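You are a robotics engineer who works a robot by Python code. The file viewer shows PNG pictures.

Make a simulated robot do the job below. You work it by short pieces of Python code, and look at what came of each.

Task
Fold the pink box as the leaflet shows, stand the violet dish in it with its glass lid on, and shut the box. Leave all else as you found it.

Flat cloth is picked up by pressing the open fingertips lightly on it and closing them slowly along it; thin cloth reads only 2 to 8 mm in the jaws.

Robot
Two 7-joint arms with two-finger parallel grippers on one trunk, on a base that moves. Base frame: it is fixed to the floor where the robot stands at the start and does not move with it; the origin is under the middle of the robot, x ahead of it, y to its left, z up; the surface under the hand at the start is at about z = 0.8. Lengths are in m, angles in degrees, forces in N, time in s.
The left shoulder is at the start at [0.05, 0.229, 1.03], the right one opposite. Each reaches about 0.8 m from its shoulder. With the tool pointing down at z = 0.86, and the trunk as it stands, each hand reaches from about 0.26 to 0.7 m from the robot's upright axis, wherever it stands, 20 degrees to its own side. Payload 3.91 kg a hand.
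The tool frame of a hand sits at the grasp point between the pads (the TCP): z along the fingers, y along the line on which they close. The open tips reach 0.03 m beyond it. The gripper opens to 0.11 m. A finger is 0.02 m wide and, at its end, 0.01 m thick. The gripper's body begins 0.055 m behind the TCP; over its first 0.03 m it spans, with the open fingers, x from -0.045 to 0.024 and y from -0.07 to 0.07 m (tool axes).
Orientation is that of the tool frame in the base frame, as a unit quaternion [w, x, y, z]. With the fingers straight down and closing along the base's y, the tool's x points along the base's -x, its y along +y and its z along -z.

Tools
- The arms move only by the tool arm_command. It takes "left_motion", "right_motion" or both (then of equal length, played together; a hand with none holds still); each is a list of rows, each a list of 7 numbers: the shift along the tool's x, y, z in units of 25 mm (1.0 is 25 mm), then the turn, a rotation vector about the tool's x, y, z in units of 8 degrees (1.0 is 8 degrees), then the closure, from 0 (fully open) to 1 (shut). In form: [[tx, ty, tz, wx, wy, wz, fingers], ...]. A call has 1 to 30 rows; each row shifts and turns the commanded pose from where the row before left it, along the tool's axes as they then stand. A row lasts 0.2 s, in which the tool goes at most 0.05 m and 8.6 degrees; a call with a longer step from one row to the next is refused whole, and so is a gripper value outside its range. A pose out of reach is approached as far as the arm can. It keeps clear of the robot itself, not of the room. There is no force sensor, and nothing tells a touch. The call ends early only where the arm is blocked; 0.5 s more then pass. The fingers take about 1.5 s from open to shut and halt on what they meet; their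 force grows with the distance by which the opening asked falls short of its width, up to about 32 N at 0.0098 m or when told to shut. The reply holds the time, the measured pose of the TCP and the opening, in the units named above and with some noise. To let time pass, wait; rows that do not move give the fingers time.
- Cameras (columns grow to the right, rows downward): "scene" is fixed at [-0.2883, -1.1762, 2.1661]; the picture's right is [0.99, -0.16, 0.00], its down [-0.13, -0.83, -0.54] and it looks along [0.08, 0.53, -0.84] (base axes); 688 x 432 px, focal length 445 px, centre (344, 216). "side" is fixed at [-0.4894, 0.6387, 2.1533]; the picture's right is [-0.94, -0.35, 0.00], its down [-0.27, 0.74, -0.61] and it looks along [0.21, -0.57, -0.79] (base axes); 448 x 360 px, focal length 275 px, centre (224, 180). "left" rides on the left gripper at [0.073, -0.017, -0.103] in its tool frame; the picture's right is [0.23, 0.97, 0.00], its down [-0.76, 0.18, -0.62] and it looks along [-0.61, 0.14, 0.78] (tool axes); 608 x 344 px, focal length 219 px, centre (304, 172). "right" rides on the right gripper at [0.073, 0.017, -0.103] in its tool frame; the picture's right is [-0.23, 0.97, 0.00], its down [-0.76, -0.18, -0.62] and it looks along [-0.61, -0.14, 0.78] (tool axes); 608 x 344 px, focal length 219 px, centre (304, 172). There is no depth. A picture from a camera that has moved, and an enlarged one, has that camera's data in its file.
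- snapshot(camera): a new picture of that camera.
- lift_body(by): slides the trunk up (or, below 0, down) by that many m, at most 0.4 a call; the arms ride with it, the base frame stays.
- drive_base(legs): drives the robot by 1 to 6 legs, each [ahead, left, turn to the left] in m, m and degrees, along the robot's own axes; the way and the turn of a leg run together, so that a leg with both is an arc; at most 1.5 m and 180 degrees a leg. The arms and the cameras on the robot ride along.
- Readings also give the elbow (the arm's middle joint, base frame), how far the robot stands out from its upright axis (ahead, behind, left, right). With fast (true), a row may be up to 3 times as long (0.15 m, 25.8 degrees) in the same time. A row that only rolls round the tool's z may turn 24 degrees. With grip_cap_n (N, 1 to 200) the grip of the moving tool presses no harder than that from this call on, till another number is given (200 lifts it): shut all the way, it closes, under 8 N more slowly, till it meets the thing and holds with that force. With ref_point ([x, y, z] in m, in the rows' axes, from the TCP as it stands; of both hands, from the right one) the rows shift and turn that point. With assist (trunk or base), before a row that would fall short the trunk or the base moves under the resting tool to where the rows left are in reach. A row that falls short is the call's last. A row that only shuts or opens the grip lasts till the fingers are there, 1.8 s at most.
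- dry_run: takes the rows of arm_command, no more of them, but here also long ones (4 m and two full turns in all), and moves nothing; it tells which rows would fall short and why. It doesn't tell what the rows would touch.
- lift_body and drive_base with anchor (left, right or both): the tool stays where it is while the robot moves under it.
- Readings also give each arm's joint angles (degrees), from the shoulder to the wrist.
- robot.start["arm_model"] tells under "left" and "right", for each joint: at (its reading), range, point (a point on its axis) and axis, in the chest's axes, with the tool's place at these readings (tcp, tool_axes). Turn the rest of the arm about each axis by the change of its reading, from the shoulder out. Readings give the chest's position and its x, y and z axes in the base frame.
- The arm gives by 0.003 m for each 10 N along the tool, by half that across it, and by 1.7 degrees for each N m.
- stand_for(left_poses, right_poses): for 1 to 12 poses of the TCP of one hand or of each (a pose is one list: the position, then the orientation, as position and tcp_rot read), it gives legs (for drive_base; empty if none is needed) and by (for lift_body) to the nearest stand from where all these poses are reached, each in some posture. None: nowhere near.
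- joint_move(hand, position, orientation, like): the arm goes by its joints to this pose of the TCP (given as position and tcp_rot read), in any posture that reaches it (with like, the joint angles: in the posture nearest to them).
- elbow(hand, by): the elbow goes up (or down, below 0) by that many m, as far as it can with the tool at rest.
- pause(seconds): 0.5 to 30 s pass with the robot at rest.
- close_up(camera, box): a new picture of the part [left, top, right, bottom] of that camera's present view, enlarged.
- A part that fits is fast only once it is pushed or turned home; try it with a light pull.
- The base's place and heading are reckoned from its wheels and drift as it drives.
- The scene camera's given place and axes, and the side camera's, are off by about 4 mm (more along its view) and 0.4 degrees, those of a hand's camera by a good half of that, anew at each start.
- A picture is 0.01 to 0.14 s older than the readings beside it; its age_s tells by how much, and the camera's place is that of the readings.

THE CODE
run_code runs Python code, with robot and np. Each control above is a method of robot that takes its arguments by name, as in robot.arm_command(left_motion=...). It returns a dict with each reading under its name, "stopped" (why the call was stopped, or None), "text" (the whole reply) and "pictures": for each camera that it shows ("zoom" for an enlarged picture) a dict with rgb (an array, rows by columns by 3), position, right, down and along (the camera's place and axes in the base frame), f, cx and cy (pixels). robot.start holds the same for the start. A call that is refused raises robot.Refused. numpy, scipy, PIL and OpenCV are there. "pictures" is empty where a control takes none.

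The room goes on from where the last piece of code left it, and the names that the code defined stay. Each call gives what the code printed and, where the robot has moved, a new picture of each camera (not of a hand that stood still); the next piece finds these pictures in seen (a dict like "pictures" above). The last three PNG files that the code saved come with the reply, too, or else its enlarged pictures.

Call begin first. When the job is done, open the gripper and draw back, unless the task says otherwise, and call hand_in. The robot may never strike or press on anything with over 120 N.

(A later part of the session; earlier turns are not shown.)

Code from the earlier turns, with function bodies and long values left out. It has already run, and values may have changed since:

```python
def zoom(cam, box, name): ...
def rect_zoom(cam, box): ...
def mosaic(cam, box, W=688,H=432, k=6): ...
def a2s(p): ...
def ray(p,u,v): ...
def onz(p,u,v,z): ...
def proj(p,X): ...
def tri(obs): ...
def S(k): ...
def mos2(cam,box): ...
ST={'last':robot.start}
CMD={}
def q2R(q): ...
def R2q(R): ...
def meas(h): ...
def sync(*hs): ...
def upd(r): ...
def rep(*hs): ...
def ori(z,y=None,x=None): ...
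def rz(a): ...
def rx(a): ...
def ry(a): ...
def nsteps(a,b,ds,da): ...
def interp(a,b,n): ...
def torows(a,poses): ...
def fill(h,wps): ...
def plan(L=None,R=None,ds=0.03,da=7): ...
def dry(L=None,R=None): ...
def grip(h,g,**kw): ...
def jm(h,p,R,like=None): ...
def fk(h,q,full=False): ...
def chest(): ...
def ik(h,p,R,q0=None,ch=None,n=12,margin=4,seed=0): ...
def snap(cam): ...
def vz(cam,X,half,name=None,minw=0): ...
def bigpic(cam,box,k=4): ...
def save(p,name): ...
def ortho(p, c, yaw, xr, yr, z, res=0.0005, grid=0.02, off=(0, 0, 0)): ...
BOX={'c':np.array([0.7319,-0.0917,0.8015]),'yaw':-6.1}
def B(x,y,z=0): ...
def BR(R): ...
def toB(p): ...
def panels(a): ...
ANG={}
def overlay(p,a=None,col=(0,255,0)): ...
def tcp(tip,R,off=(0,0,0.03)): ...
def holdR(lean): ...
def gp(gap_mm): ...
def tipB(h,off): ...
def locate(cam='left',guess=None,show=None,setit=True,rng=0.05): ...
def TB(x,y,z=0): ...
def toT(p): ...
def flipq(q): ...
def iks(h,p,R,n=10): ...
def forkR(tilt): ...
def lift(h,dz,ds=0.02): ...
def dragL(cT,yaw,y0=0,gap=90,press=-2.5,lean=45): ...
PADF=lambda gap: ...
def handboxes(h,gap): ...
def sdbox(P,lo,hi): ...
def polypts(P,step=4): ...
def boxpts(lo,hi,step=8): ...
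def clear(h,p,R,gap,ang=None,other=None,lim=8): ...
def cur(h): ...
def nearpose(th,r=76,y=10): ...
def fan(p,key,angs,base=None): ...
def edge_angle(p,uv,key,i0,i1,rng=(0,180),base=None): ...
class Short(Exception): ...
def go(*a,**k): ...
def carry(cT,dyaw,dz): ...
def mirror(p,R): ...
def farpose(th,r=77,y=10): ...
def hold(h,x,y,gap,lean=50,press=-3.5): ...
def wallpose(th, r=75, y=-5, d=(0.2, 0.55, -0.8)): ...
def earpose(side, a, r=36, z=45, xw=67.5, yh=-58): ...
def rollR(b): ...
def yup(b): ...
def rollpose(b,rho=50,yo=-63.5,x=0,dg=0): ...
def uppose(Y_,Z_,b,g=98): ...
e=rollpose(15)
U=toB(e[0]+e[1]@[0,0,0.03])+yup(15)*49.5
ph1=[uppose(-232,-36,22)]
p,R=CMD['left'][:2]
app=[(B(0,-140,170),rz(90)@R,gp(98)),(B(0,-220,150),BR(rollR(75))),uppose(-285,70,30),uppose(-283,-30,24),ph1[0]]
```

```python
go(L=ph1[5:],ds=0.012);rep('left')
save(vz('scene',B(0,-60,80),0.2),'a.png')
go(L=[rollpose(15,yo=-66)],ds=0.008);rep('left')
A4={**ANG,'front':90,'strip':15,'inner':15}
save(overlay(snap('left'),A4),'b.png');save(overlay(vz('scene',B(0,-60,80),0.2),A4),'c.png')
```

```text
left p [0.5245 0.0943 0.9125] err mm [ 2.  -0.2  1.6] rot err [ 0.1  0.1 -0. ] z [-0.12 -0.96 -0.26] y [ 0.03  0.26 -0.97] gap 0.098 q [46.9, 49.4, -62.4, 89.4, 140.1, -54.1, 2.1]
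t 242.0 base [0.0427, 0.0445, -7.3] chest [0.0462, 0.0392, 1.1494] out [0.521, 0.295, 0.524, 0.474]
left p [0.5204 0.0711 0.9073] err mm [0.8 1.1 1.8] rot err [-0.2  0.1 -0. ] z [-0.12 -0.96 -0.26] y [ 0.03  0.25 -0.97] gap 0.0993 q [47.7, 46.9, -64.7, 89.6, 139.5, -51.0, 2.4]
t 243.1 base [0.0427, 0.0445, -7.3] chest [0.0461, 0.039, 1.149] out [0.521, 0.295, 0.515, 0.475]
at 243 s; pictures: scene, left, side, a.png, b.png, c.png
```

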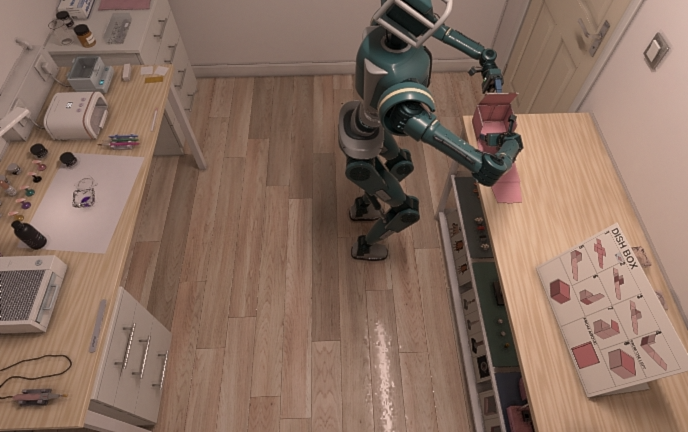

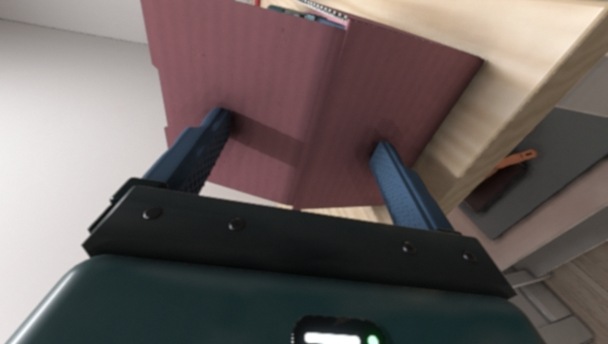

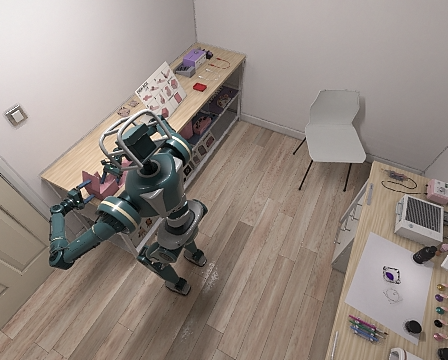

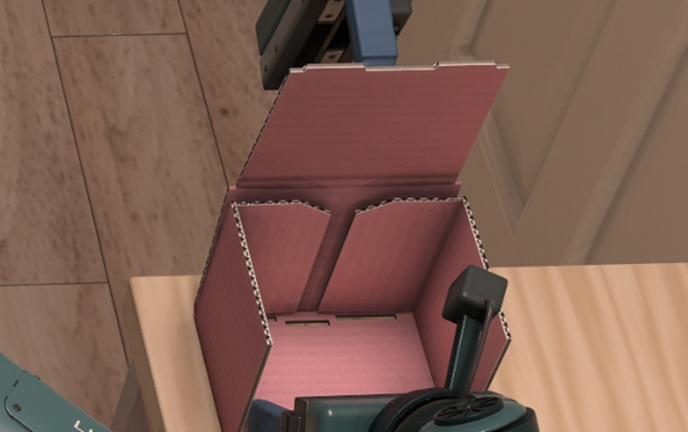

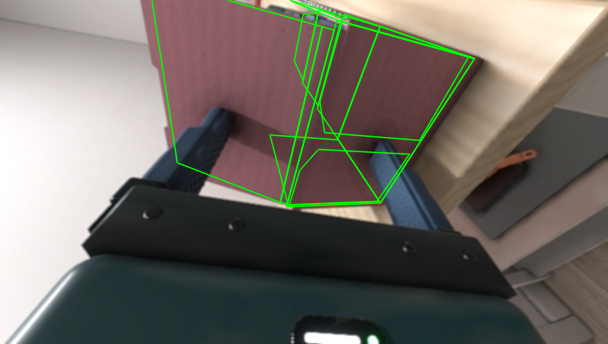

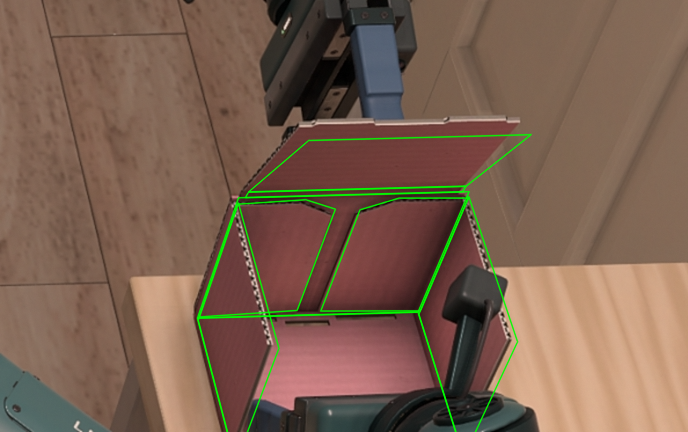

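```python
go(L=[rollpose(b,yo=-65) for b in (20,25,30,35,40,45)],ds=0.008,da=2.5);rep()
A4={**ANG,'front':90,'strip':45,'inner':45}
save(overlay(snap('left'),A4),'a.png');save(vz('scene',B(0,-20,80),0.14),'b.png');save(overlay(snap('right'),A4),'c.png')
```

```text
left p [0.5176 0.0472 0.8996] err mm [0.8 0.3 1.1] rot err [-0.2  0.1  0.1] z [-0.08 -0.7  -0.7 ] y [ 0.08  0.7  -0.71] gap 0.0797 q [71.2, 44.0, -85.4, 97.4, 109.0, -49.2, 39.7]
right p [ 0.5004 -0.0642  0.8299] err mm [-0.9  0.8  4.2] rot err [ 0.2 -0.1  0.3] z [ 0.09  0.76 -0.64] y [ 0.99 -0.11  0.  ] gap 0.0846 q [75.2, 38.2, -105.3, 89.7, 130.6, -32.9, 107.9]
t 246.6 base [0.0427, 0.0445, -7.3] chest [0.0462, 0.0388, 1.1485] out [0.521, 0.295, 0.494, 0.475]
at 247 s; pictures: scene, left, side, a.png, b.png, c.png
```

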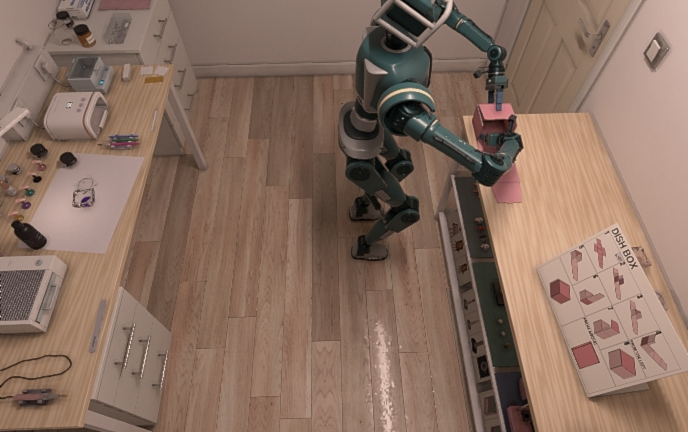

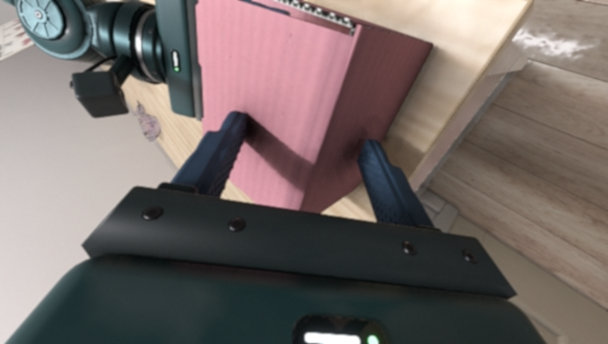

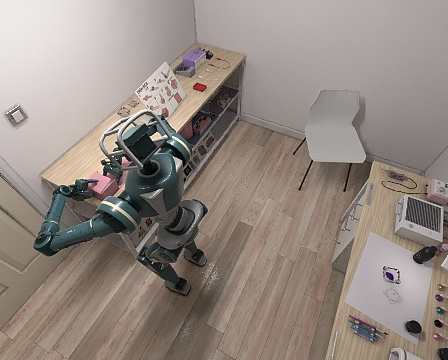

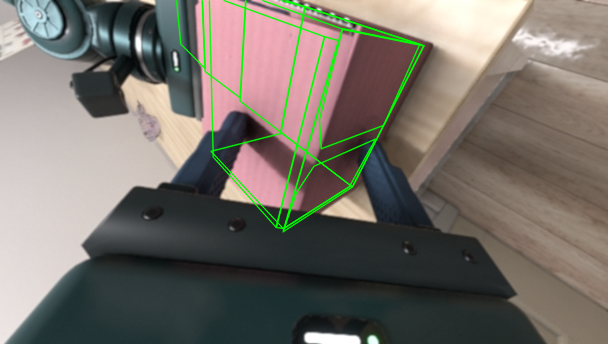

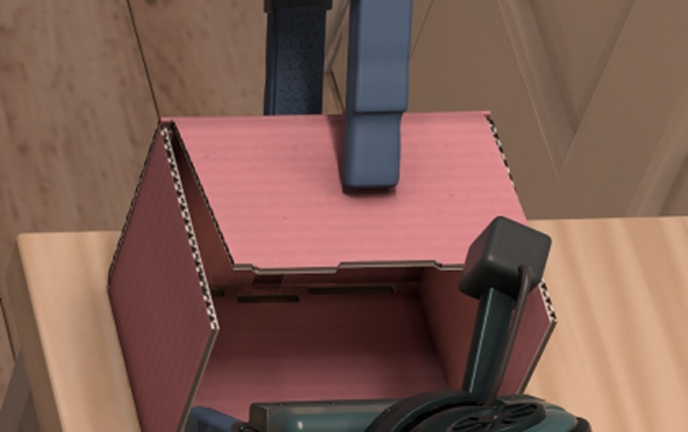

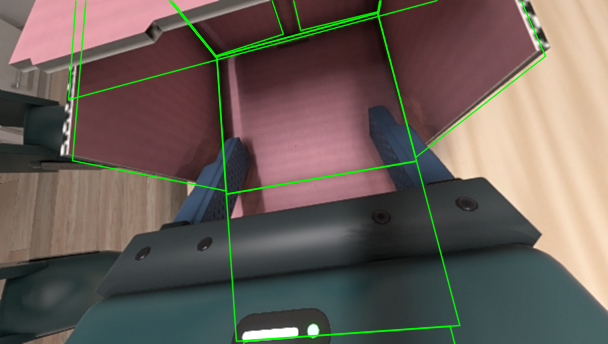

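```python
go(L=[rollpose(b,yo=-65.5) for b in (49,53,57)],ds=0.008,da=2);rep('left')
save(bigpic('left',[150,0,470,220],3),'a.png');save(vz('scene',B(0,-20,80),0.12),'b.png');save(snap('right'),'c.png')
```

```text
left p [0.5171 0.0462 0.8934] err mm [0.7 2.4 1.4] rot err [-0.5  0.3  0.2] z [-0.07 -0.55 -0.83] y [ 0.09  0.83 -0.55] gap 0.0631 q [77.4, 39.9, -90.6, 97.7, 99.7, -55.1, 51.4]
t 248.1 base [0.0427, 0.0445, -7.3] chest [0.0461, 0.0388, 1.1485] out [0.521, 0.295, 0.474, 0.475]
at 248 s; pictures: scene, left, side, a.png, b.png, c.png
```

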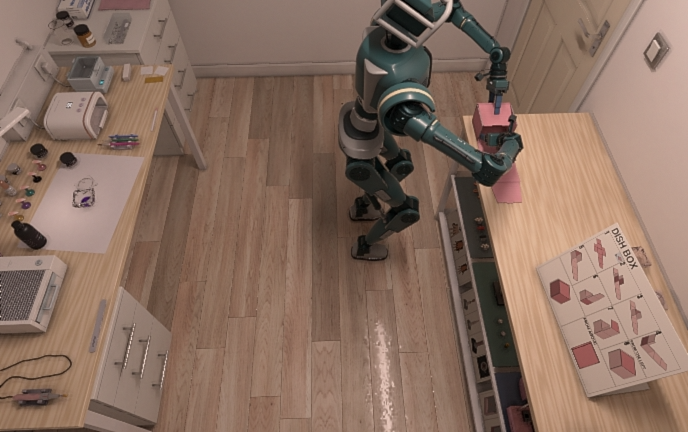

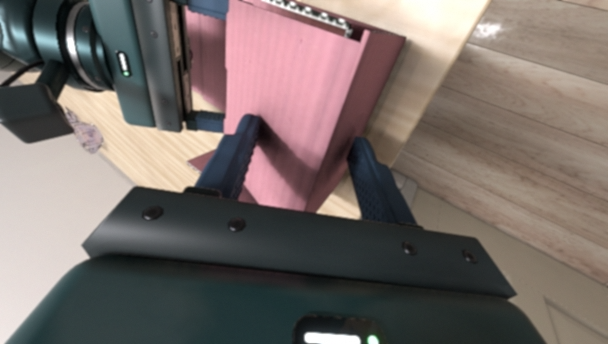

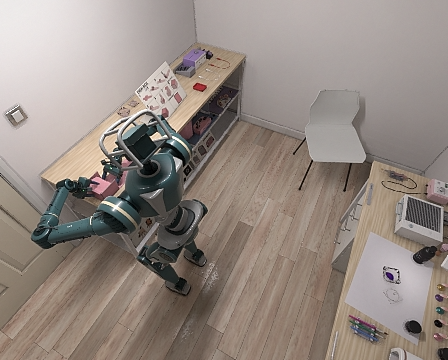

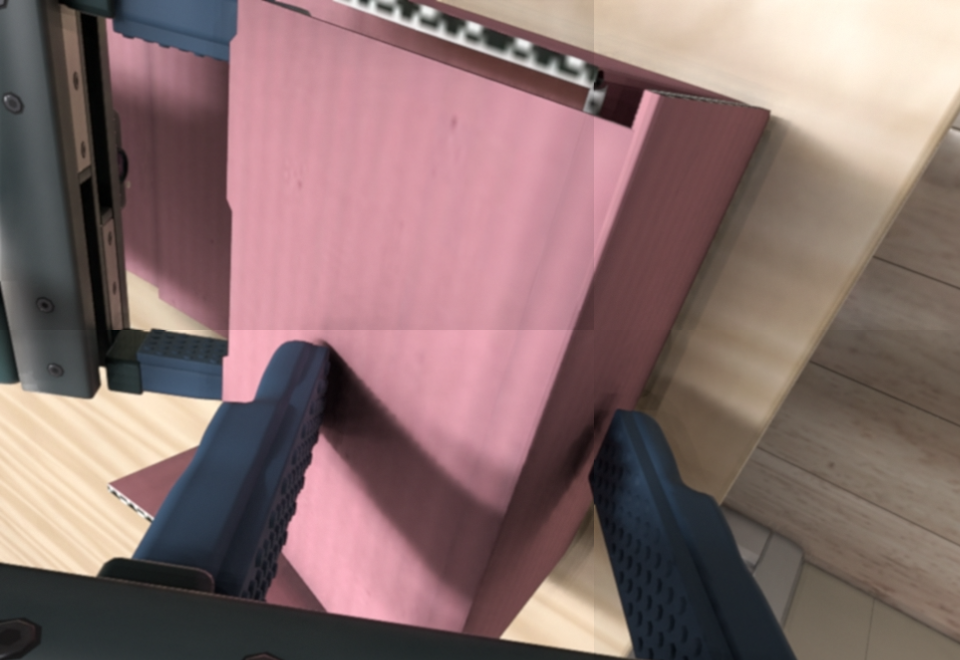

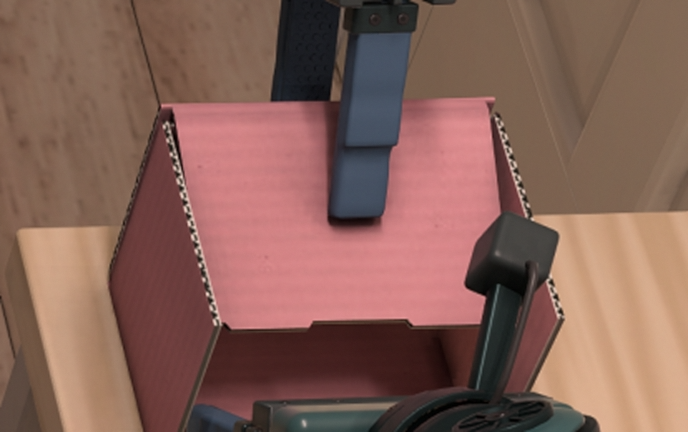

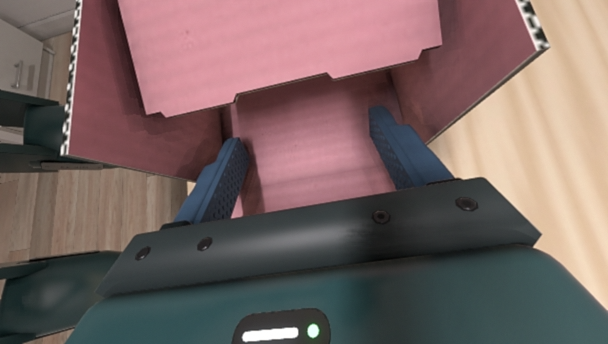

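```python
go(L=[rollpose(57,yo=-62)],ds=0.002);rep('left')
save(bigpic('left',[150,0,470,220],3),'a.png')
go(L=[rollpose(b,yo=-62) for b in (61,65,69)],ds=0.008,da=2);rep('left')
save(bigpic('left',[150,0,470,220],3),'b.png');save(vz('scene',B(0,-20,80),0.12),'c.png')
```

```text
left p [0.5156 0.0415 0.893 ] err mm [-0.4  1.1  1. ] rot err [0.1 0.  0. ] z [-0.06 -0.54 -0.84] y [ 0.1   0.83 -0.54] gap 0.0625 q [77.7, 39.2, -90.8, 97.8, 99.0, -55.3, 52.4]
t 249.3 base [0.0427, 0.0444, -7.3] chest [0.0461, 0.0388, 1.1485] out [0.521, 0.295, 0.471, 0.475]
left p [0.5176 0.0406 0.8897] err mm [1.6 0.5 3.8] rot err [-0.1 -0.2  0.1] z [-0.04 -0.36 -0.93] y [ 0.11  0.93 -0.36] gap 0.0436 q [82.7, 33.6, -95.9, 96.2, 93.0, -62.1, 60.5]
t 250.9 base [0.0427, 0.0445, -7.3] chest [0.0454, 0.0396, 1.1508] out [0.521, 0.295, 0.447, 0.474]
at 251 s; pictures: scene, left, side, a.png, b.png, c.png
```

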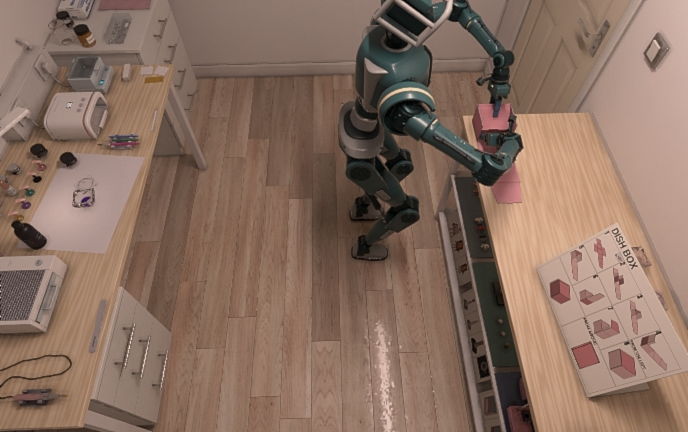

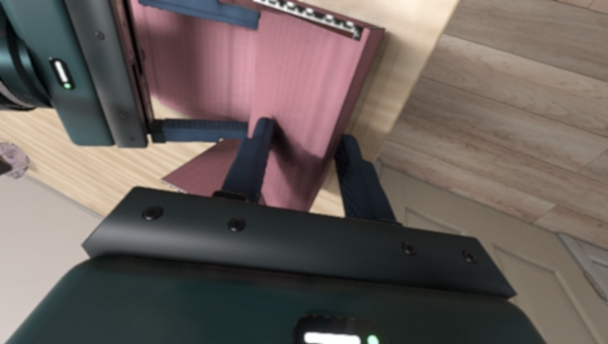

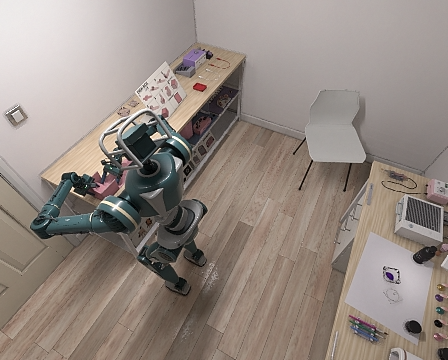

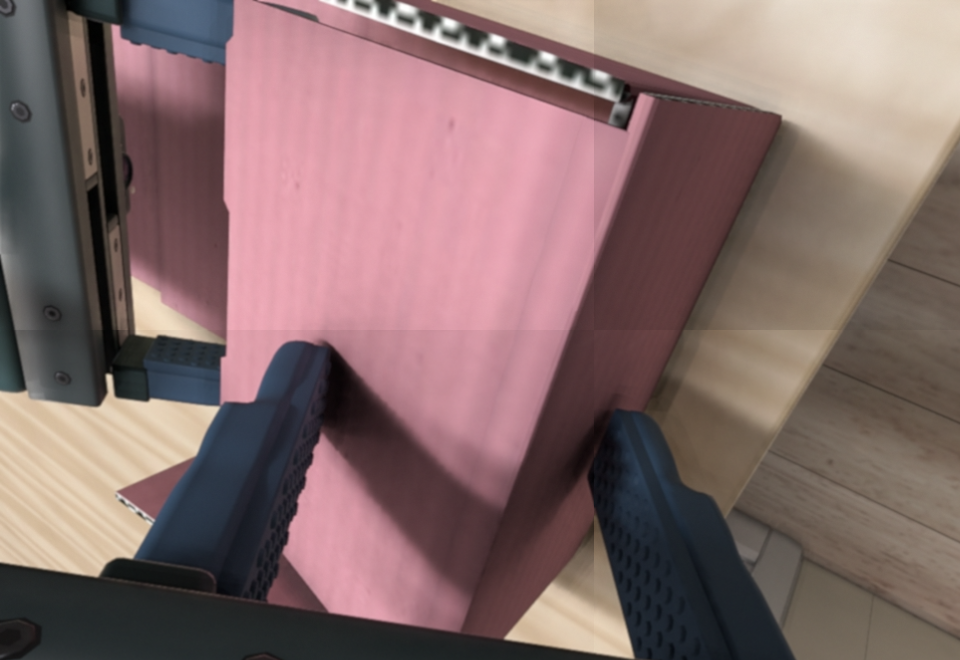

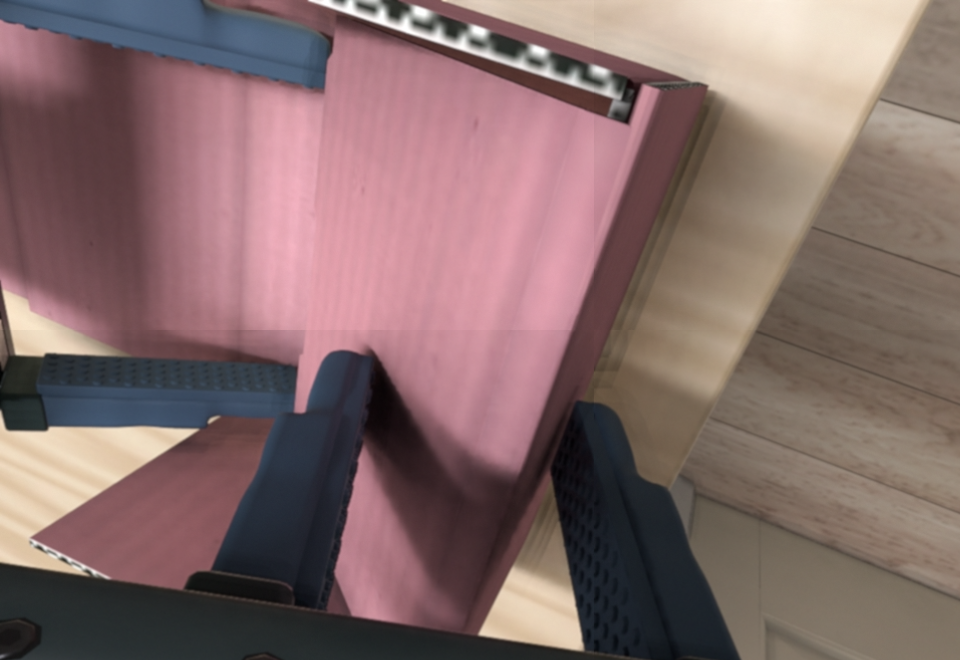

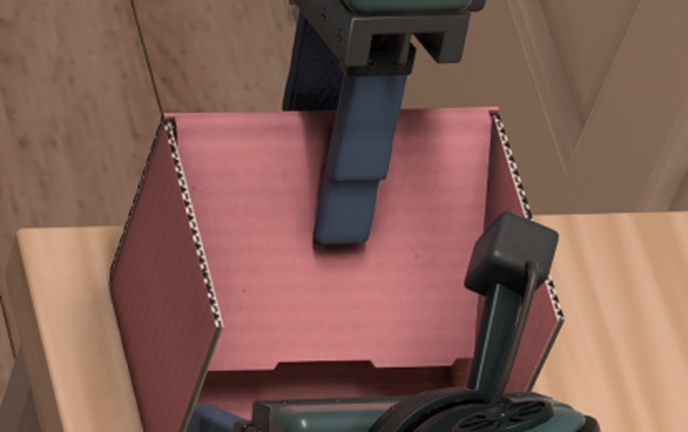

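```python
go(L=[rollpose(73,rho=53,yo=-62),rollpose(77,rho=56,yo=-62),rollpose(81,rho=60,yo=-62)],ds=0.006,da=2);upd(robot.pause(seconds=0.5));rep('left');print(110*(1-CMD['left'][2]))
save(bigpic('left',[150,0,470,220],3),'a.png');save(bigpic('right',[150,0,470,160],3),'b.png');save(vz('scene',B(0,-20,60),0.12),'c.png')
```

```text
left p [0.5176 0.0418 0.8741] err mm [1.5 0.7 2.3] rot err [-0.3  0.  -0.1] z [-0.02 -0.16 -0.99] y [ 0.12  0.98 -0.16] gap 0.0281 q [85.3, 27.3, -99.9, 93.3, 89.0, -69.7, 65.9]
t 252.9 base [0.0427, 0.0445, -7.3] chest [0.0455, 0.0394, 1.1508] out [0.521, 0.295, 0.418, 0.474]
27.661330870183953
at 253 s; pictures: scene, left, side, a.png, b.png, c.png
```

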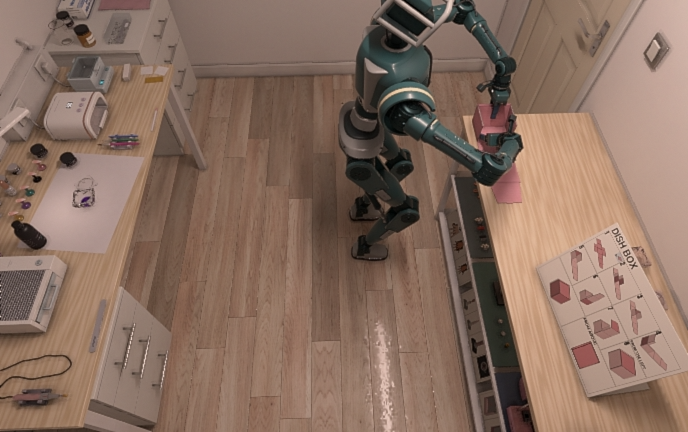

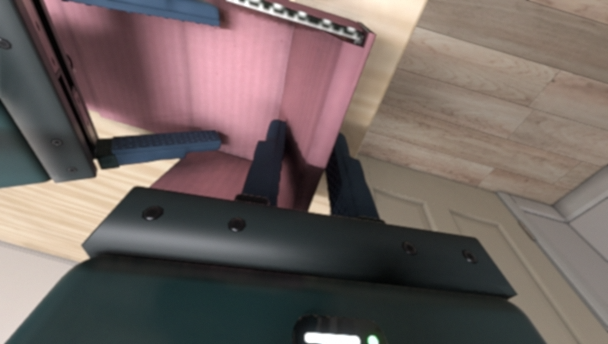

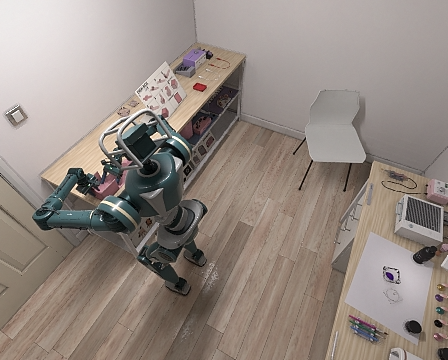

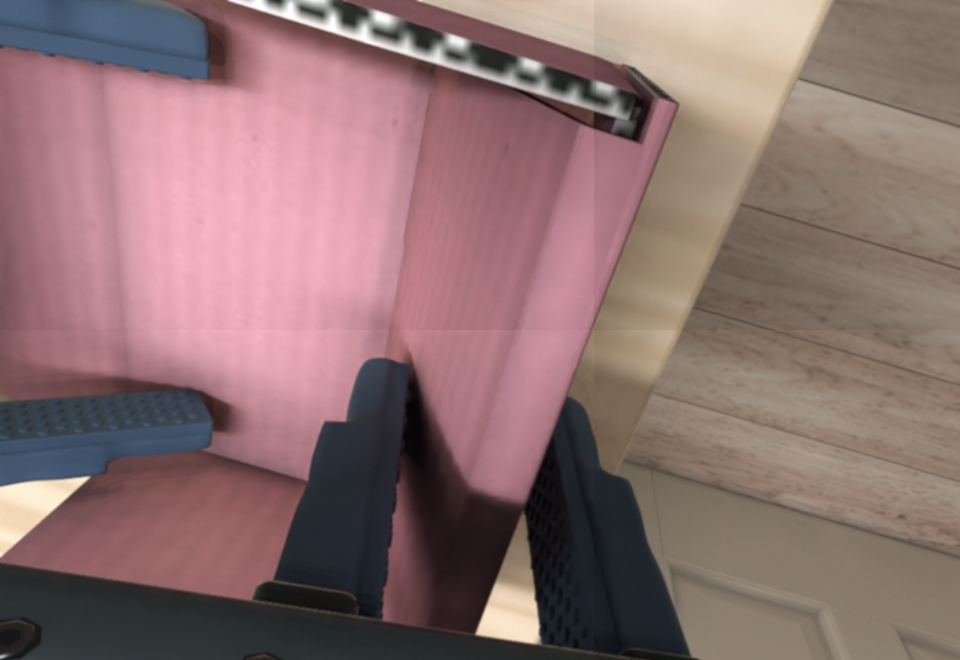

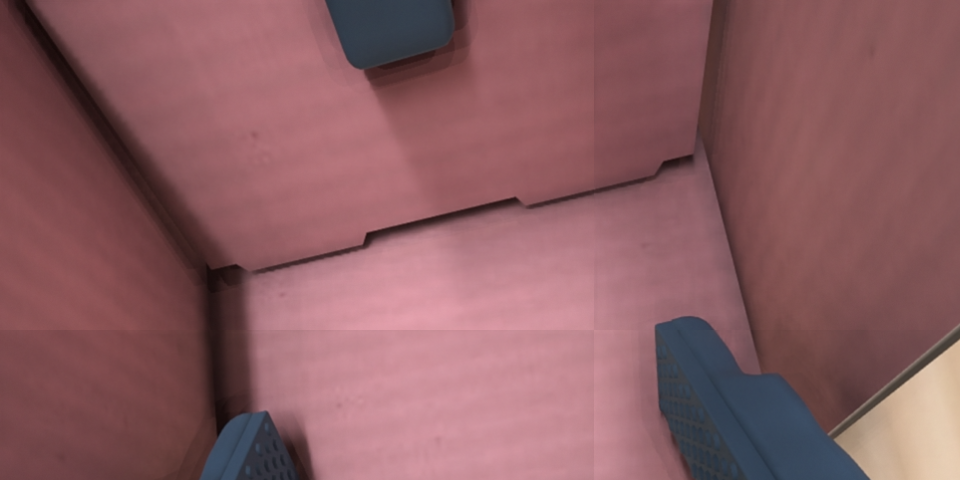

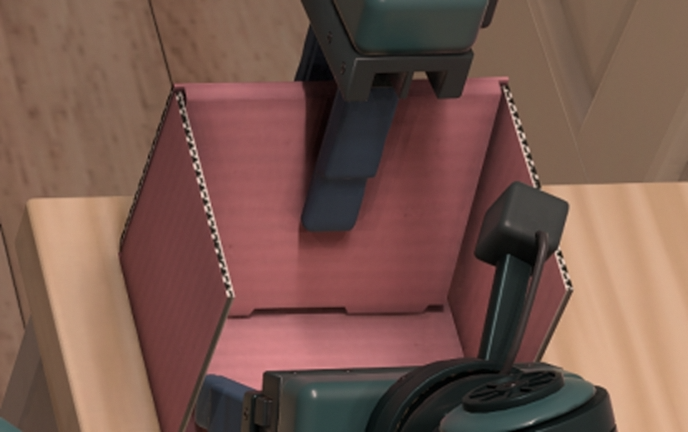

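```python
go(L=[rollpose(83,rho=64,yo=-62),rollpose(85,rho=66,yo=-62)],ds=0.004,da=1);upd(robot.pause(seconds=0.5));rep('left');print(110*(1-CMD['left'][2]))
save(vz('right',B(0,-50,0),0.08),'a.png')
go(L=[rollpose(87,rho=66,yo=-62),rollpose(90,rho=66,yo=-62)],ds=0.004,da=1);upd(robot.pause(seconds=0.8));rep('left');print(110*(1-CMD['left'][2]))
save(vz('right',B(0,-50,0),0.08),'b.png');save(bigpic('left',[150,0,470,220],3),'c.png')
```

```text
left p [0.5165 0.0409 0.8715] err mm [ 0.2 -1.5  6.7] rot err [-1.   0.1 -0.3] z [-0.01 -0.1  -0.99] y [ 0.12  0.99 -0.1 ] gap 0.024 q [88.0, 25.1, -102.8, 92.5, 89.8, -70.9, 67.2]
t 254.6 base [0.0427, 0.0445, -7.3] chest [0.0451, 0.0378, 1.1464] out [0.521, 0.295, 0.408, 0.476]
20.470310325516586
left p [0.5163 0.0425 0.8706] err mm [-0.3 -3.   6.6] rot err [-0.9  0.1 -0.1] z [-0.   -0.02 -1.  ] y [ 0.12  0.99 -0.02] gap 0.0238 q [89.0, 22.4, -104.1, 91.1, 89.1, -74.6, 69.1]
t 256.6 base [0.0427, 0.0445, -7.3] chest [0.045, 0.0377, 1.1464] out [0.521, 0.295, 0.394, 0.476]
9.000000000000009
at 257 s; pictures: scene, left, side, a.png, b.png, c.png
```

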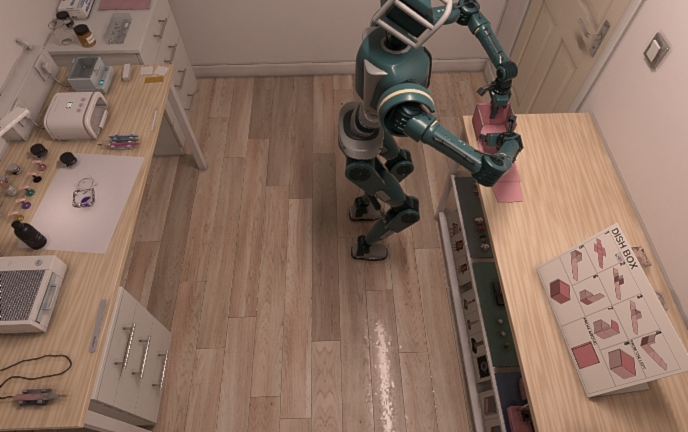

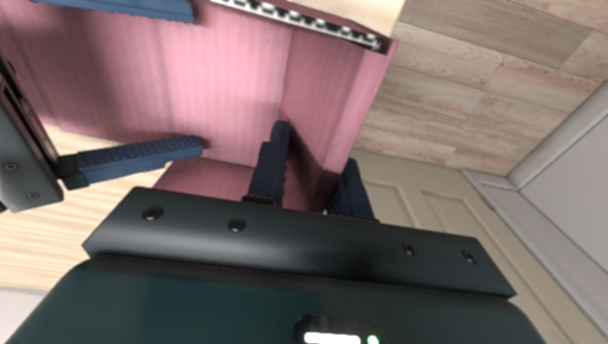

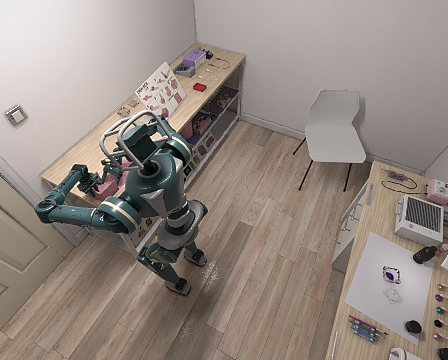

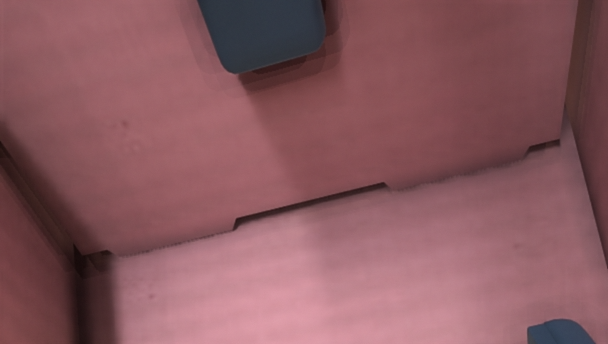

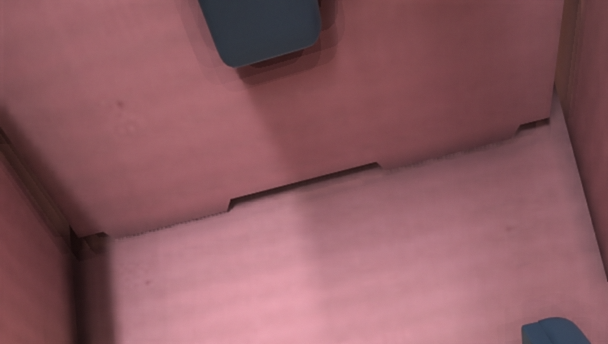

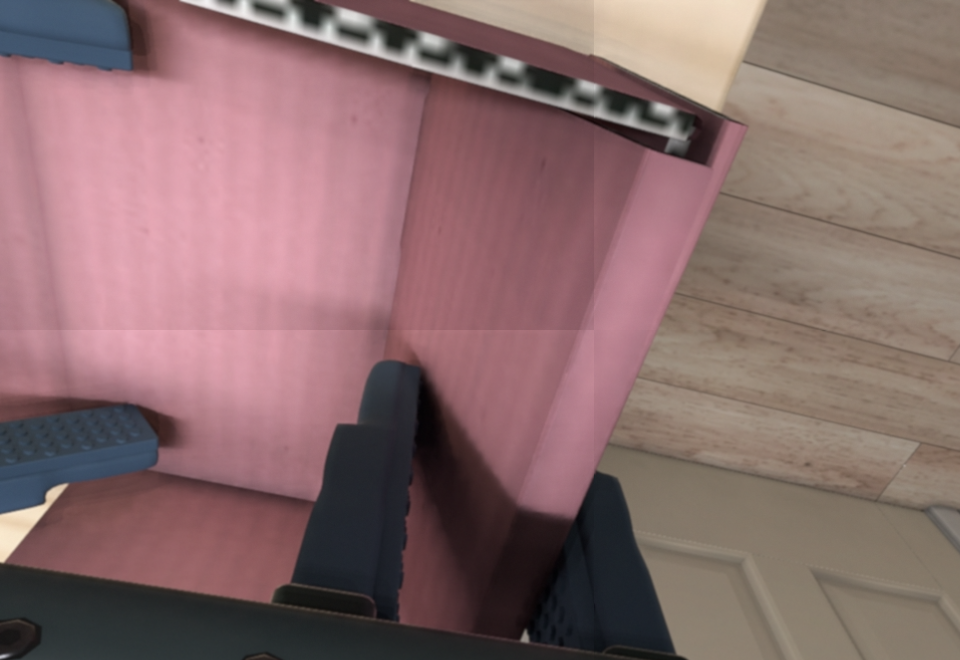

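```python
def mv(h,dx=0,dy=0,dz=0,g=None,ds=0.004,**kw):
    return go(**{h[0].upper():[(CMD[h][0]+rz(BOX['yaw'])@np.array([dx,dy,dz])/1000,None,g)]},ds=ds,**kw)
mv('left',dy=2,dz=5);upd(robot.pause(seconds=0.6));rep('left')
mv('left',dz=2.5);upd(robot.pause(seconds=0.6));rep('left')
save(vz('right',B(0,-50,0),0.08),'b.png');save(bigpic('left',[150,0,470,220],3),'c.png')
```

```text
left p [0.5163 0.0425 0.8706] err mm [-0.1 -1.   1.6] rot err [-0.7  0.  -0.2] z [-0.   -0.01 -1.  ] y [ 0.12  0.99 -0.01] gap 0.0238 q [89.1, 22.3, -104.1, 91.1, 89.1, -74.9, 69.2]
t 257.8 base [0.0427, 0.0445, -7.3] chest [0.046, 0.0379, 1.1462] out [0.521, 0.295, 0.394, 0.475]
left p [0.5166 0.0439 0.8715] err mm [0.2 0.4 0. ] rot err [-0.3  0.2 -0.1] z [-0.   -0.01 -1.  ] y [ 0.12  0.99 -0.01] gap 0.0237 q [89.2, 22.3, -104.1, 91.1, 89.2, -75.3, 69.3]
t 258.9 base [0.0427, 0.0445, -7.3] chest [0.0461, 0.0379, 1.1462] out [0.521, 0.295, 0.394, 0.475]
at 259 s; pictures: scene, side, b.png, c.png
```

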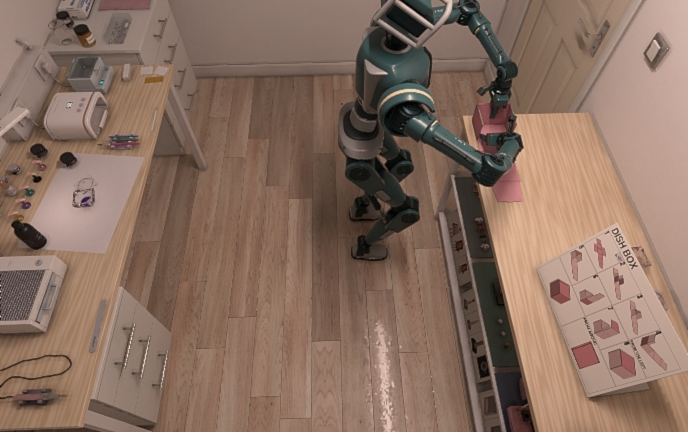

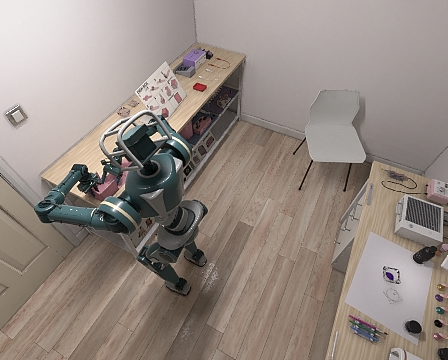

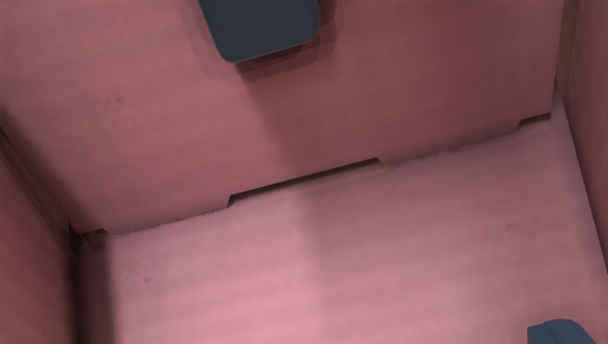

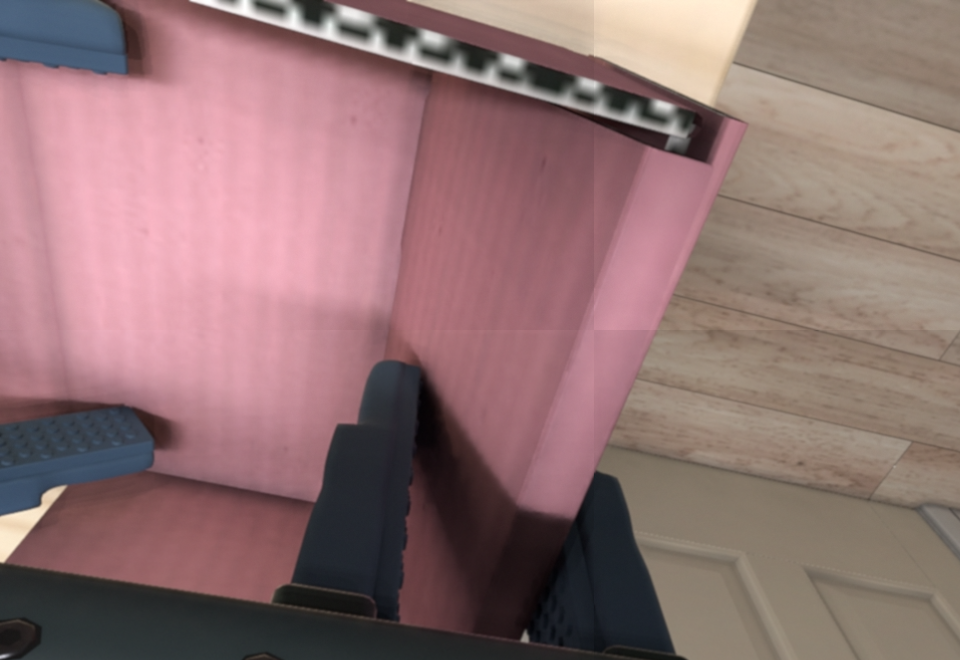

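```python
a=vz('right',B(0,-50,0),0.08)
for uv in ((115,235),(228,209),(388,165),(515,133)): print(toB(onz(a,*uv,0.8045)))
for uv in ((90,300),(570,150)): print('side crease',toB(onz(a,*uv,0.8045)))
z=rect_zoom('left',[345,20,425,66]);save(z,'a.png')
save(vz('scene',B(0,-50,50),0.085),'b.png')
save(vz('side',B(0,-50,50),0.12),'c.png')
print(tipB('left',(0,0.012,0.03)),tipB('left',(0,-0.012,0.03)))
```

```text
[ 54.3 -35.    1.5]
[ 22.5 -34.1   1.5]
[-20.1 -35.1   1.5]
[-51.7 -35.    1.5]
side crease [ 62.8 -17.6   1.5]
side crease [-63.1 -26.6   1.5]
[ -0.  -67.7  38.4] [ -0.  -43.7  38.6]
at 259 s; pictures: a.png, b.png, c.png
```

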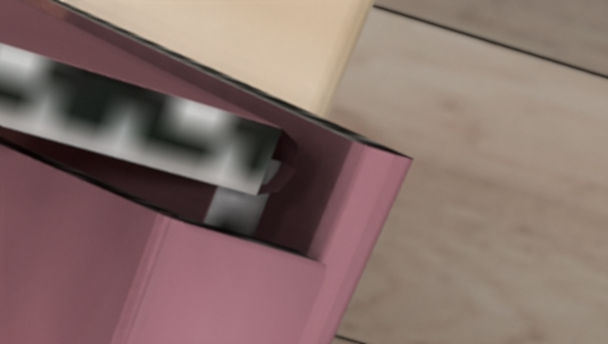

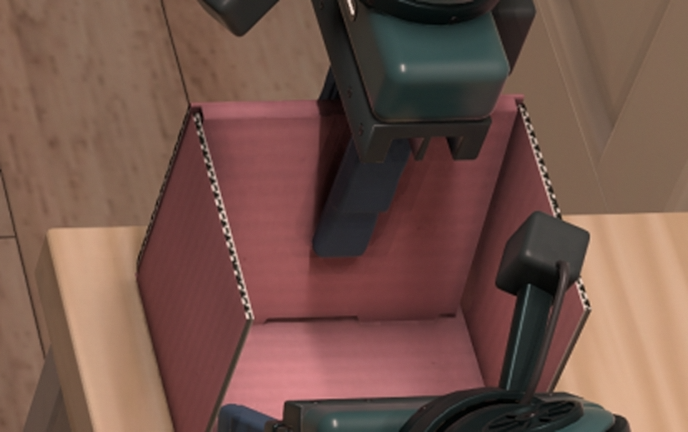

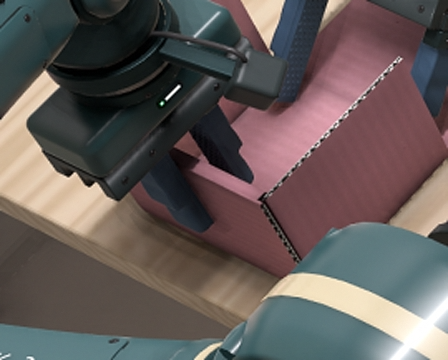

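```python
def gapmm(h): return ST['last'][h+'_finger_gap']*1000
def outerpose(b,g,yo,zo,cmdg):
    tip=np.array([0,yo,zo])+yup(b)*g/2;R=BR(rollR(b));return tcp(B(*tip),R),R,gp(cmdg)
for b in (88,86,84,82):
    go(L=[outerpose(b,gapmm('left'),-66.5,37.5,8)],ds=0.004,da=1);upd(robot.pause(seconds=0.5))
    print(b,gapmm('left'),tipB('left',(0,gapmm('left')/2000,0.03)),np.round((meas('left')[0]-CMD['left'][0])*1000,1))
save(vz('right',B(0,-50,0),0.08),'a.png');save(bigpic('left',[150,0,470,220],3),'b.png')
```

```text
88 22.700000000000003 [ -0.5 -67.3  37.6] [0.8 1.3 0.1]
86 22.0 [ -1.  -67.7  38.9] [1.2 1.3 1.4]
84 20.9 [  1.7 -67.6  38.6] [-1.5  1.9  1.1]
82 20.1 [  1.  -67.1  38.2] [-0.9  0.9  0.6]
at 265 s; pictures: scene, left, side, a.png, b.png
```

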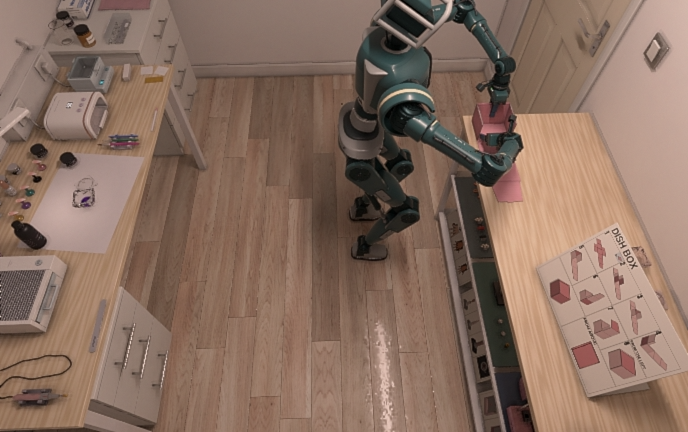

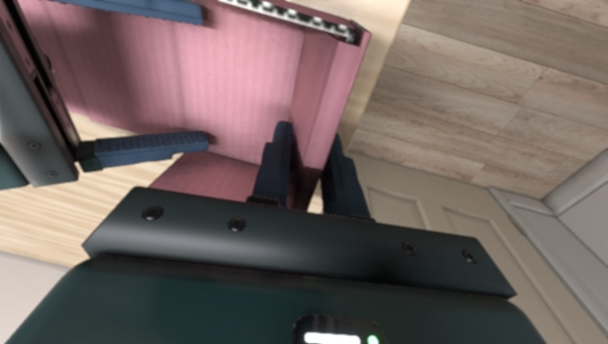

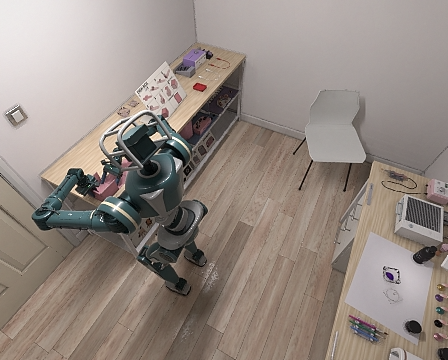

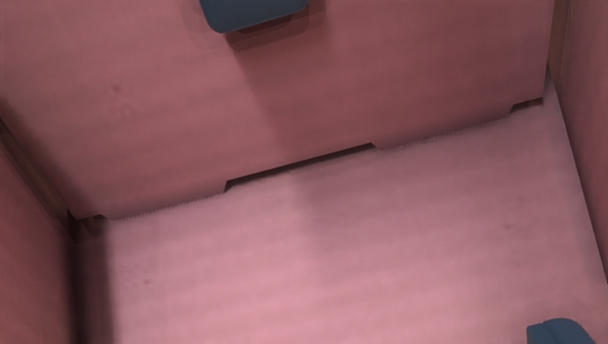

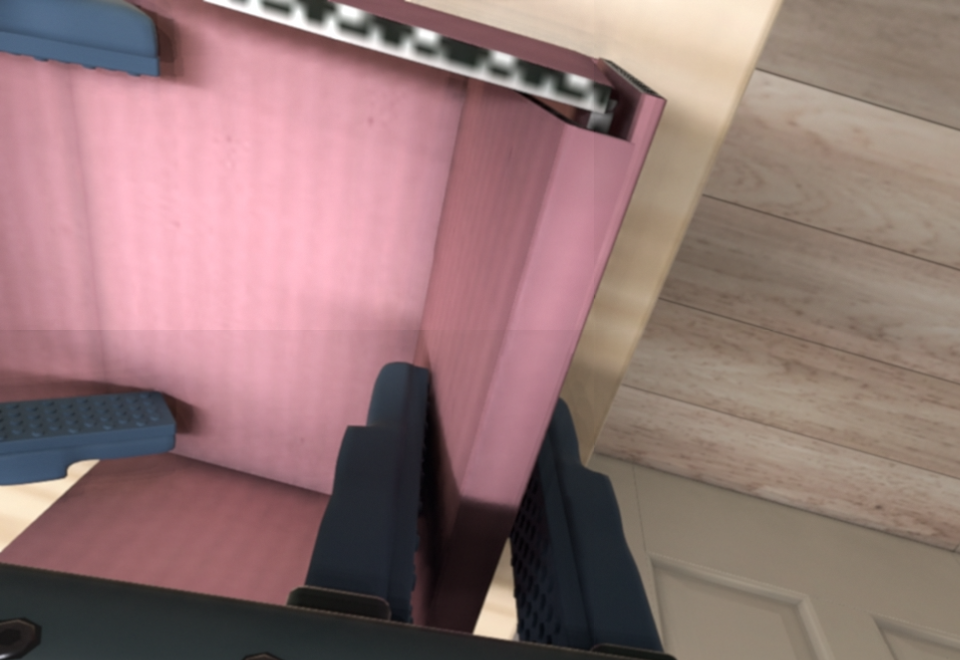

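```python
g0=gapmm('left')
go(L=[outerpose(82,g0+3,-68.5,38,g0+4)]);upd(robot.pause(seconds=0.5));print(gapmm('left'))
go(L=[outerpose(89,27,-68.5,38,27),outerpose(89.5,30,-68.5,21,30)],ds=0.004,da=2);upd(robot.pause(seconds=0.5));rep('left')
save(vz('right',B(0,-50,0),0.08),'a.png')
go(L=[outerpose(89.5,24,-67.5,21,8)],grip_cap_n=20);upd(robot.pause(seconds=1))
print(gapmm('left'),tipB('left',(0,gapmm('left')/2000,0.03)),np.round((meas('left')[0]-CMD['left'][0])*1000,1))
save(vz('right',B(0,-50,0),0.08),'b.png');save(bigpic('left',[150,0,470,220],3),'c.png')
```

```text
24.1
left p [0.5159 0.0402 0.8556] err mm [-0.3 -1.6  1.5] rot err [0.3 0.1 0.1] z [-0. -0. -1.] y [ 0.12  0.99 -0.  ] gap 0.03 q [86.8, 21.4, -104.9, 89.6, 87.3, -73.6, 69.3]
t 269.0 base [0.0427, 0.0445, -7.3] chest [0.0466, 0.0395, 1.151] out [0.521, 0.295, 0.39, 0.474]
20.8 [ -1.3 -66.4  22.7] [1.4 0.6 1.8]
at 271 s; pictures: scene, left, side, a.png, b.png, c.png
```

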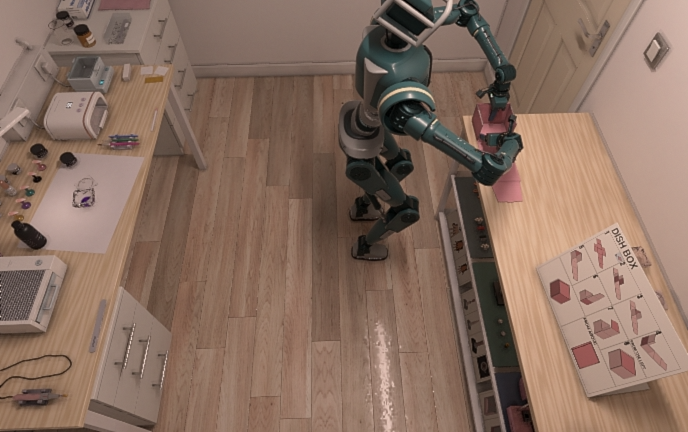

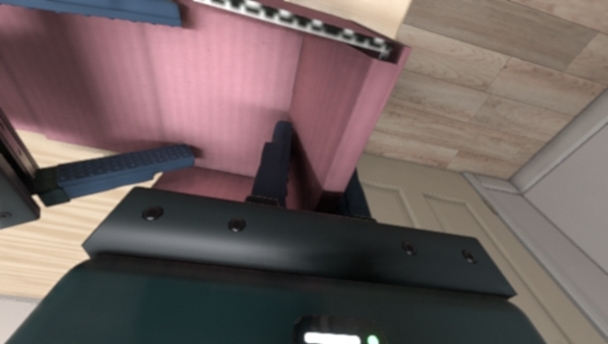

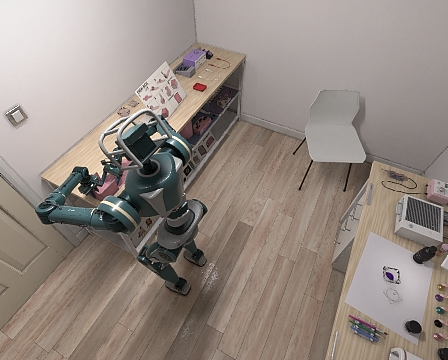

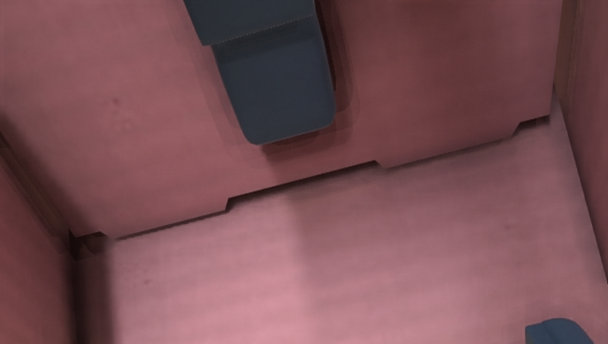

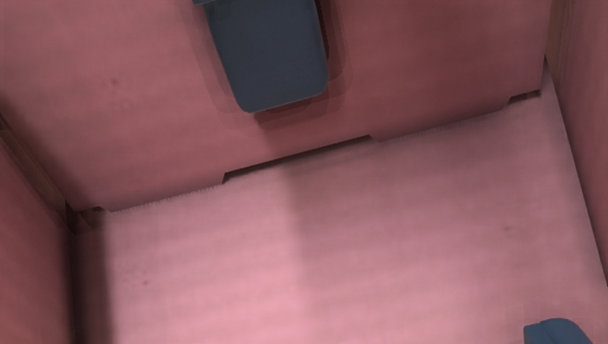

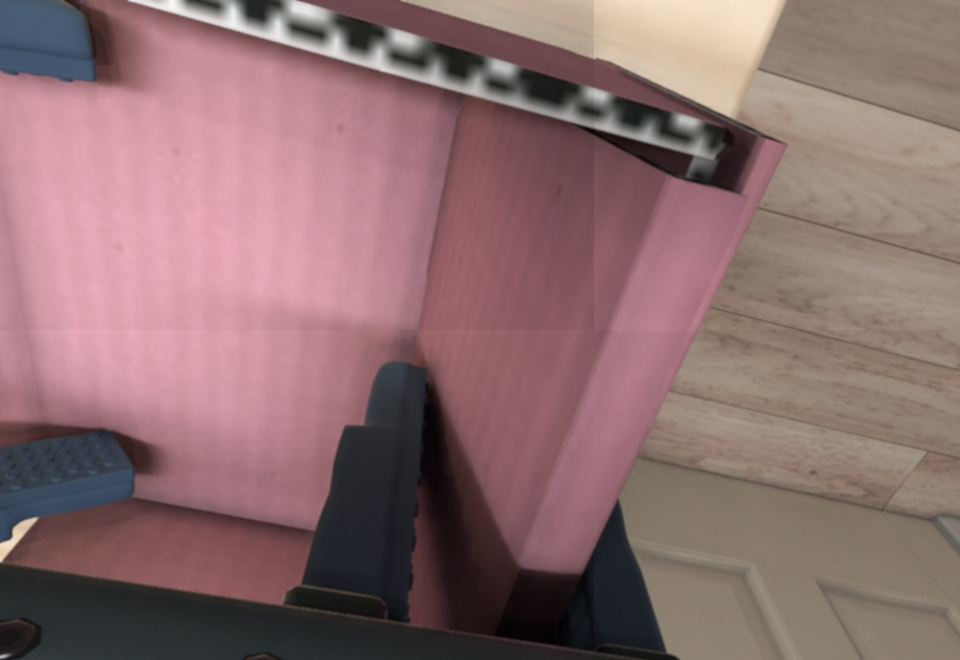

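```python
for b in (89,87.5,86,84.5):
    go(L=[outerpose(b,gapmm('left'),-66.5,22,4)],ds=0.004,da=1);upd(robot.pause(seconds=0.6))
    print(b,gapmm('left'),tipB('left',(0,gapmm('left')/2000,0.03)),np.round((meas('left')[0]-CMD['left'][0])*1000,1))
    if gapmm('left')<13: break
a=vz('right',B(0,-50,0),0.08);save(a,'a.png');save(bigpic('left',[150,0,470,220],3),'b.png')
```

```text
89 20.400000000000002 [  0.6 -65.4  24.2] [-0.7 -0.7  2.2]
87.5 16.5 [  0.4 -64.7  23.8] [-0.4  0.2  1.7]
86 13.5 [  1.8 -65.6  23.7] [-1.7  0.7  1.6]
84.5 13.100000000000001 [  1.5 -65.7  23.8] [-1.7 -1.1  1.7]
at 276 s; pictures: scene, left, side, a.png, b.png
```

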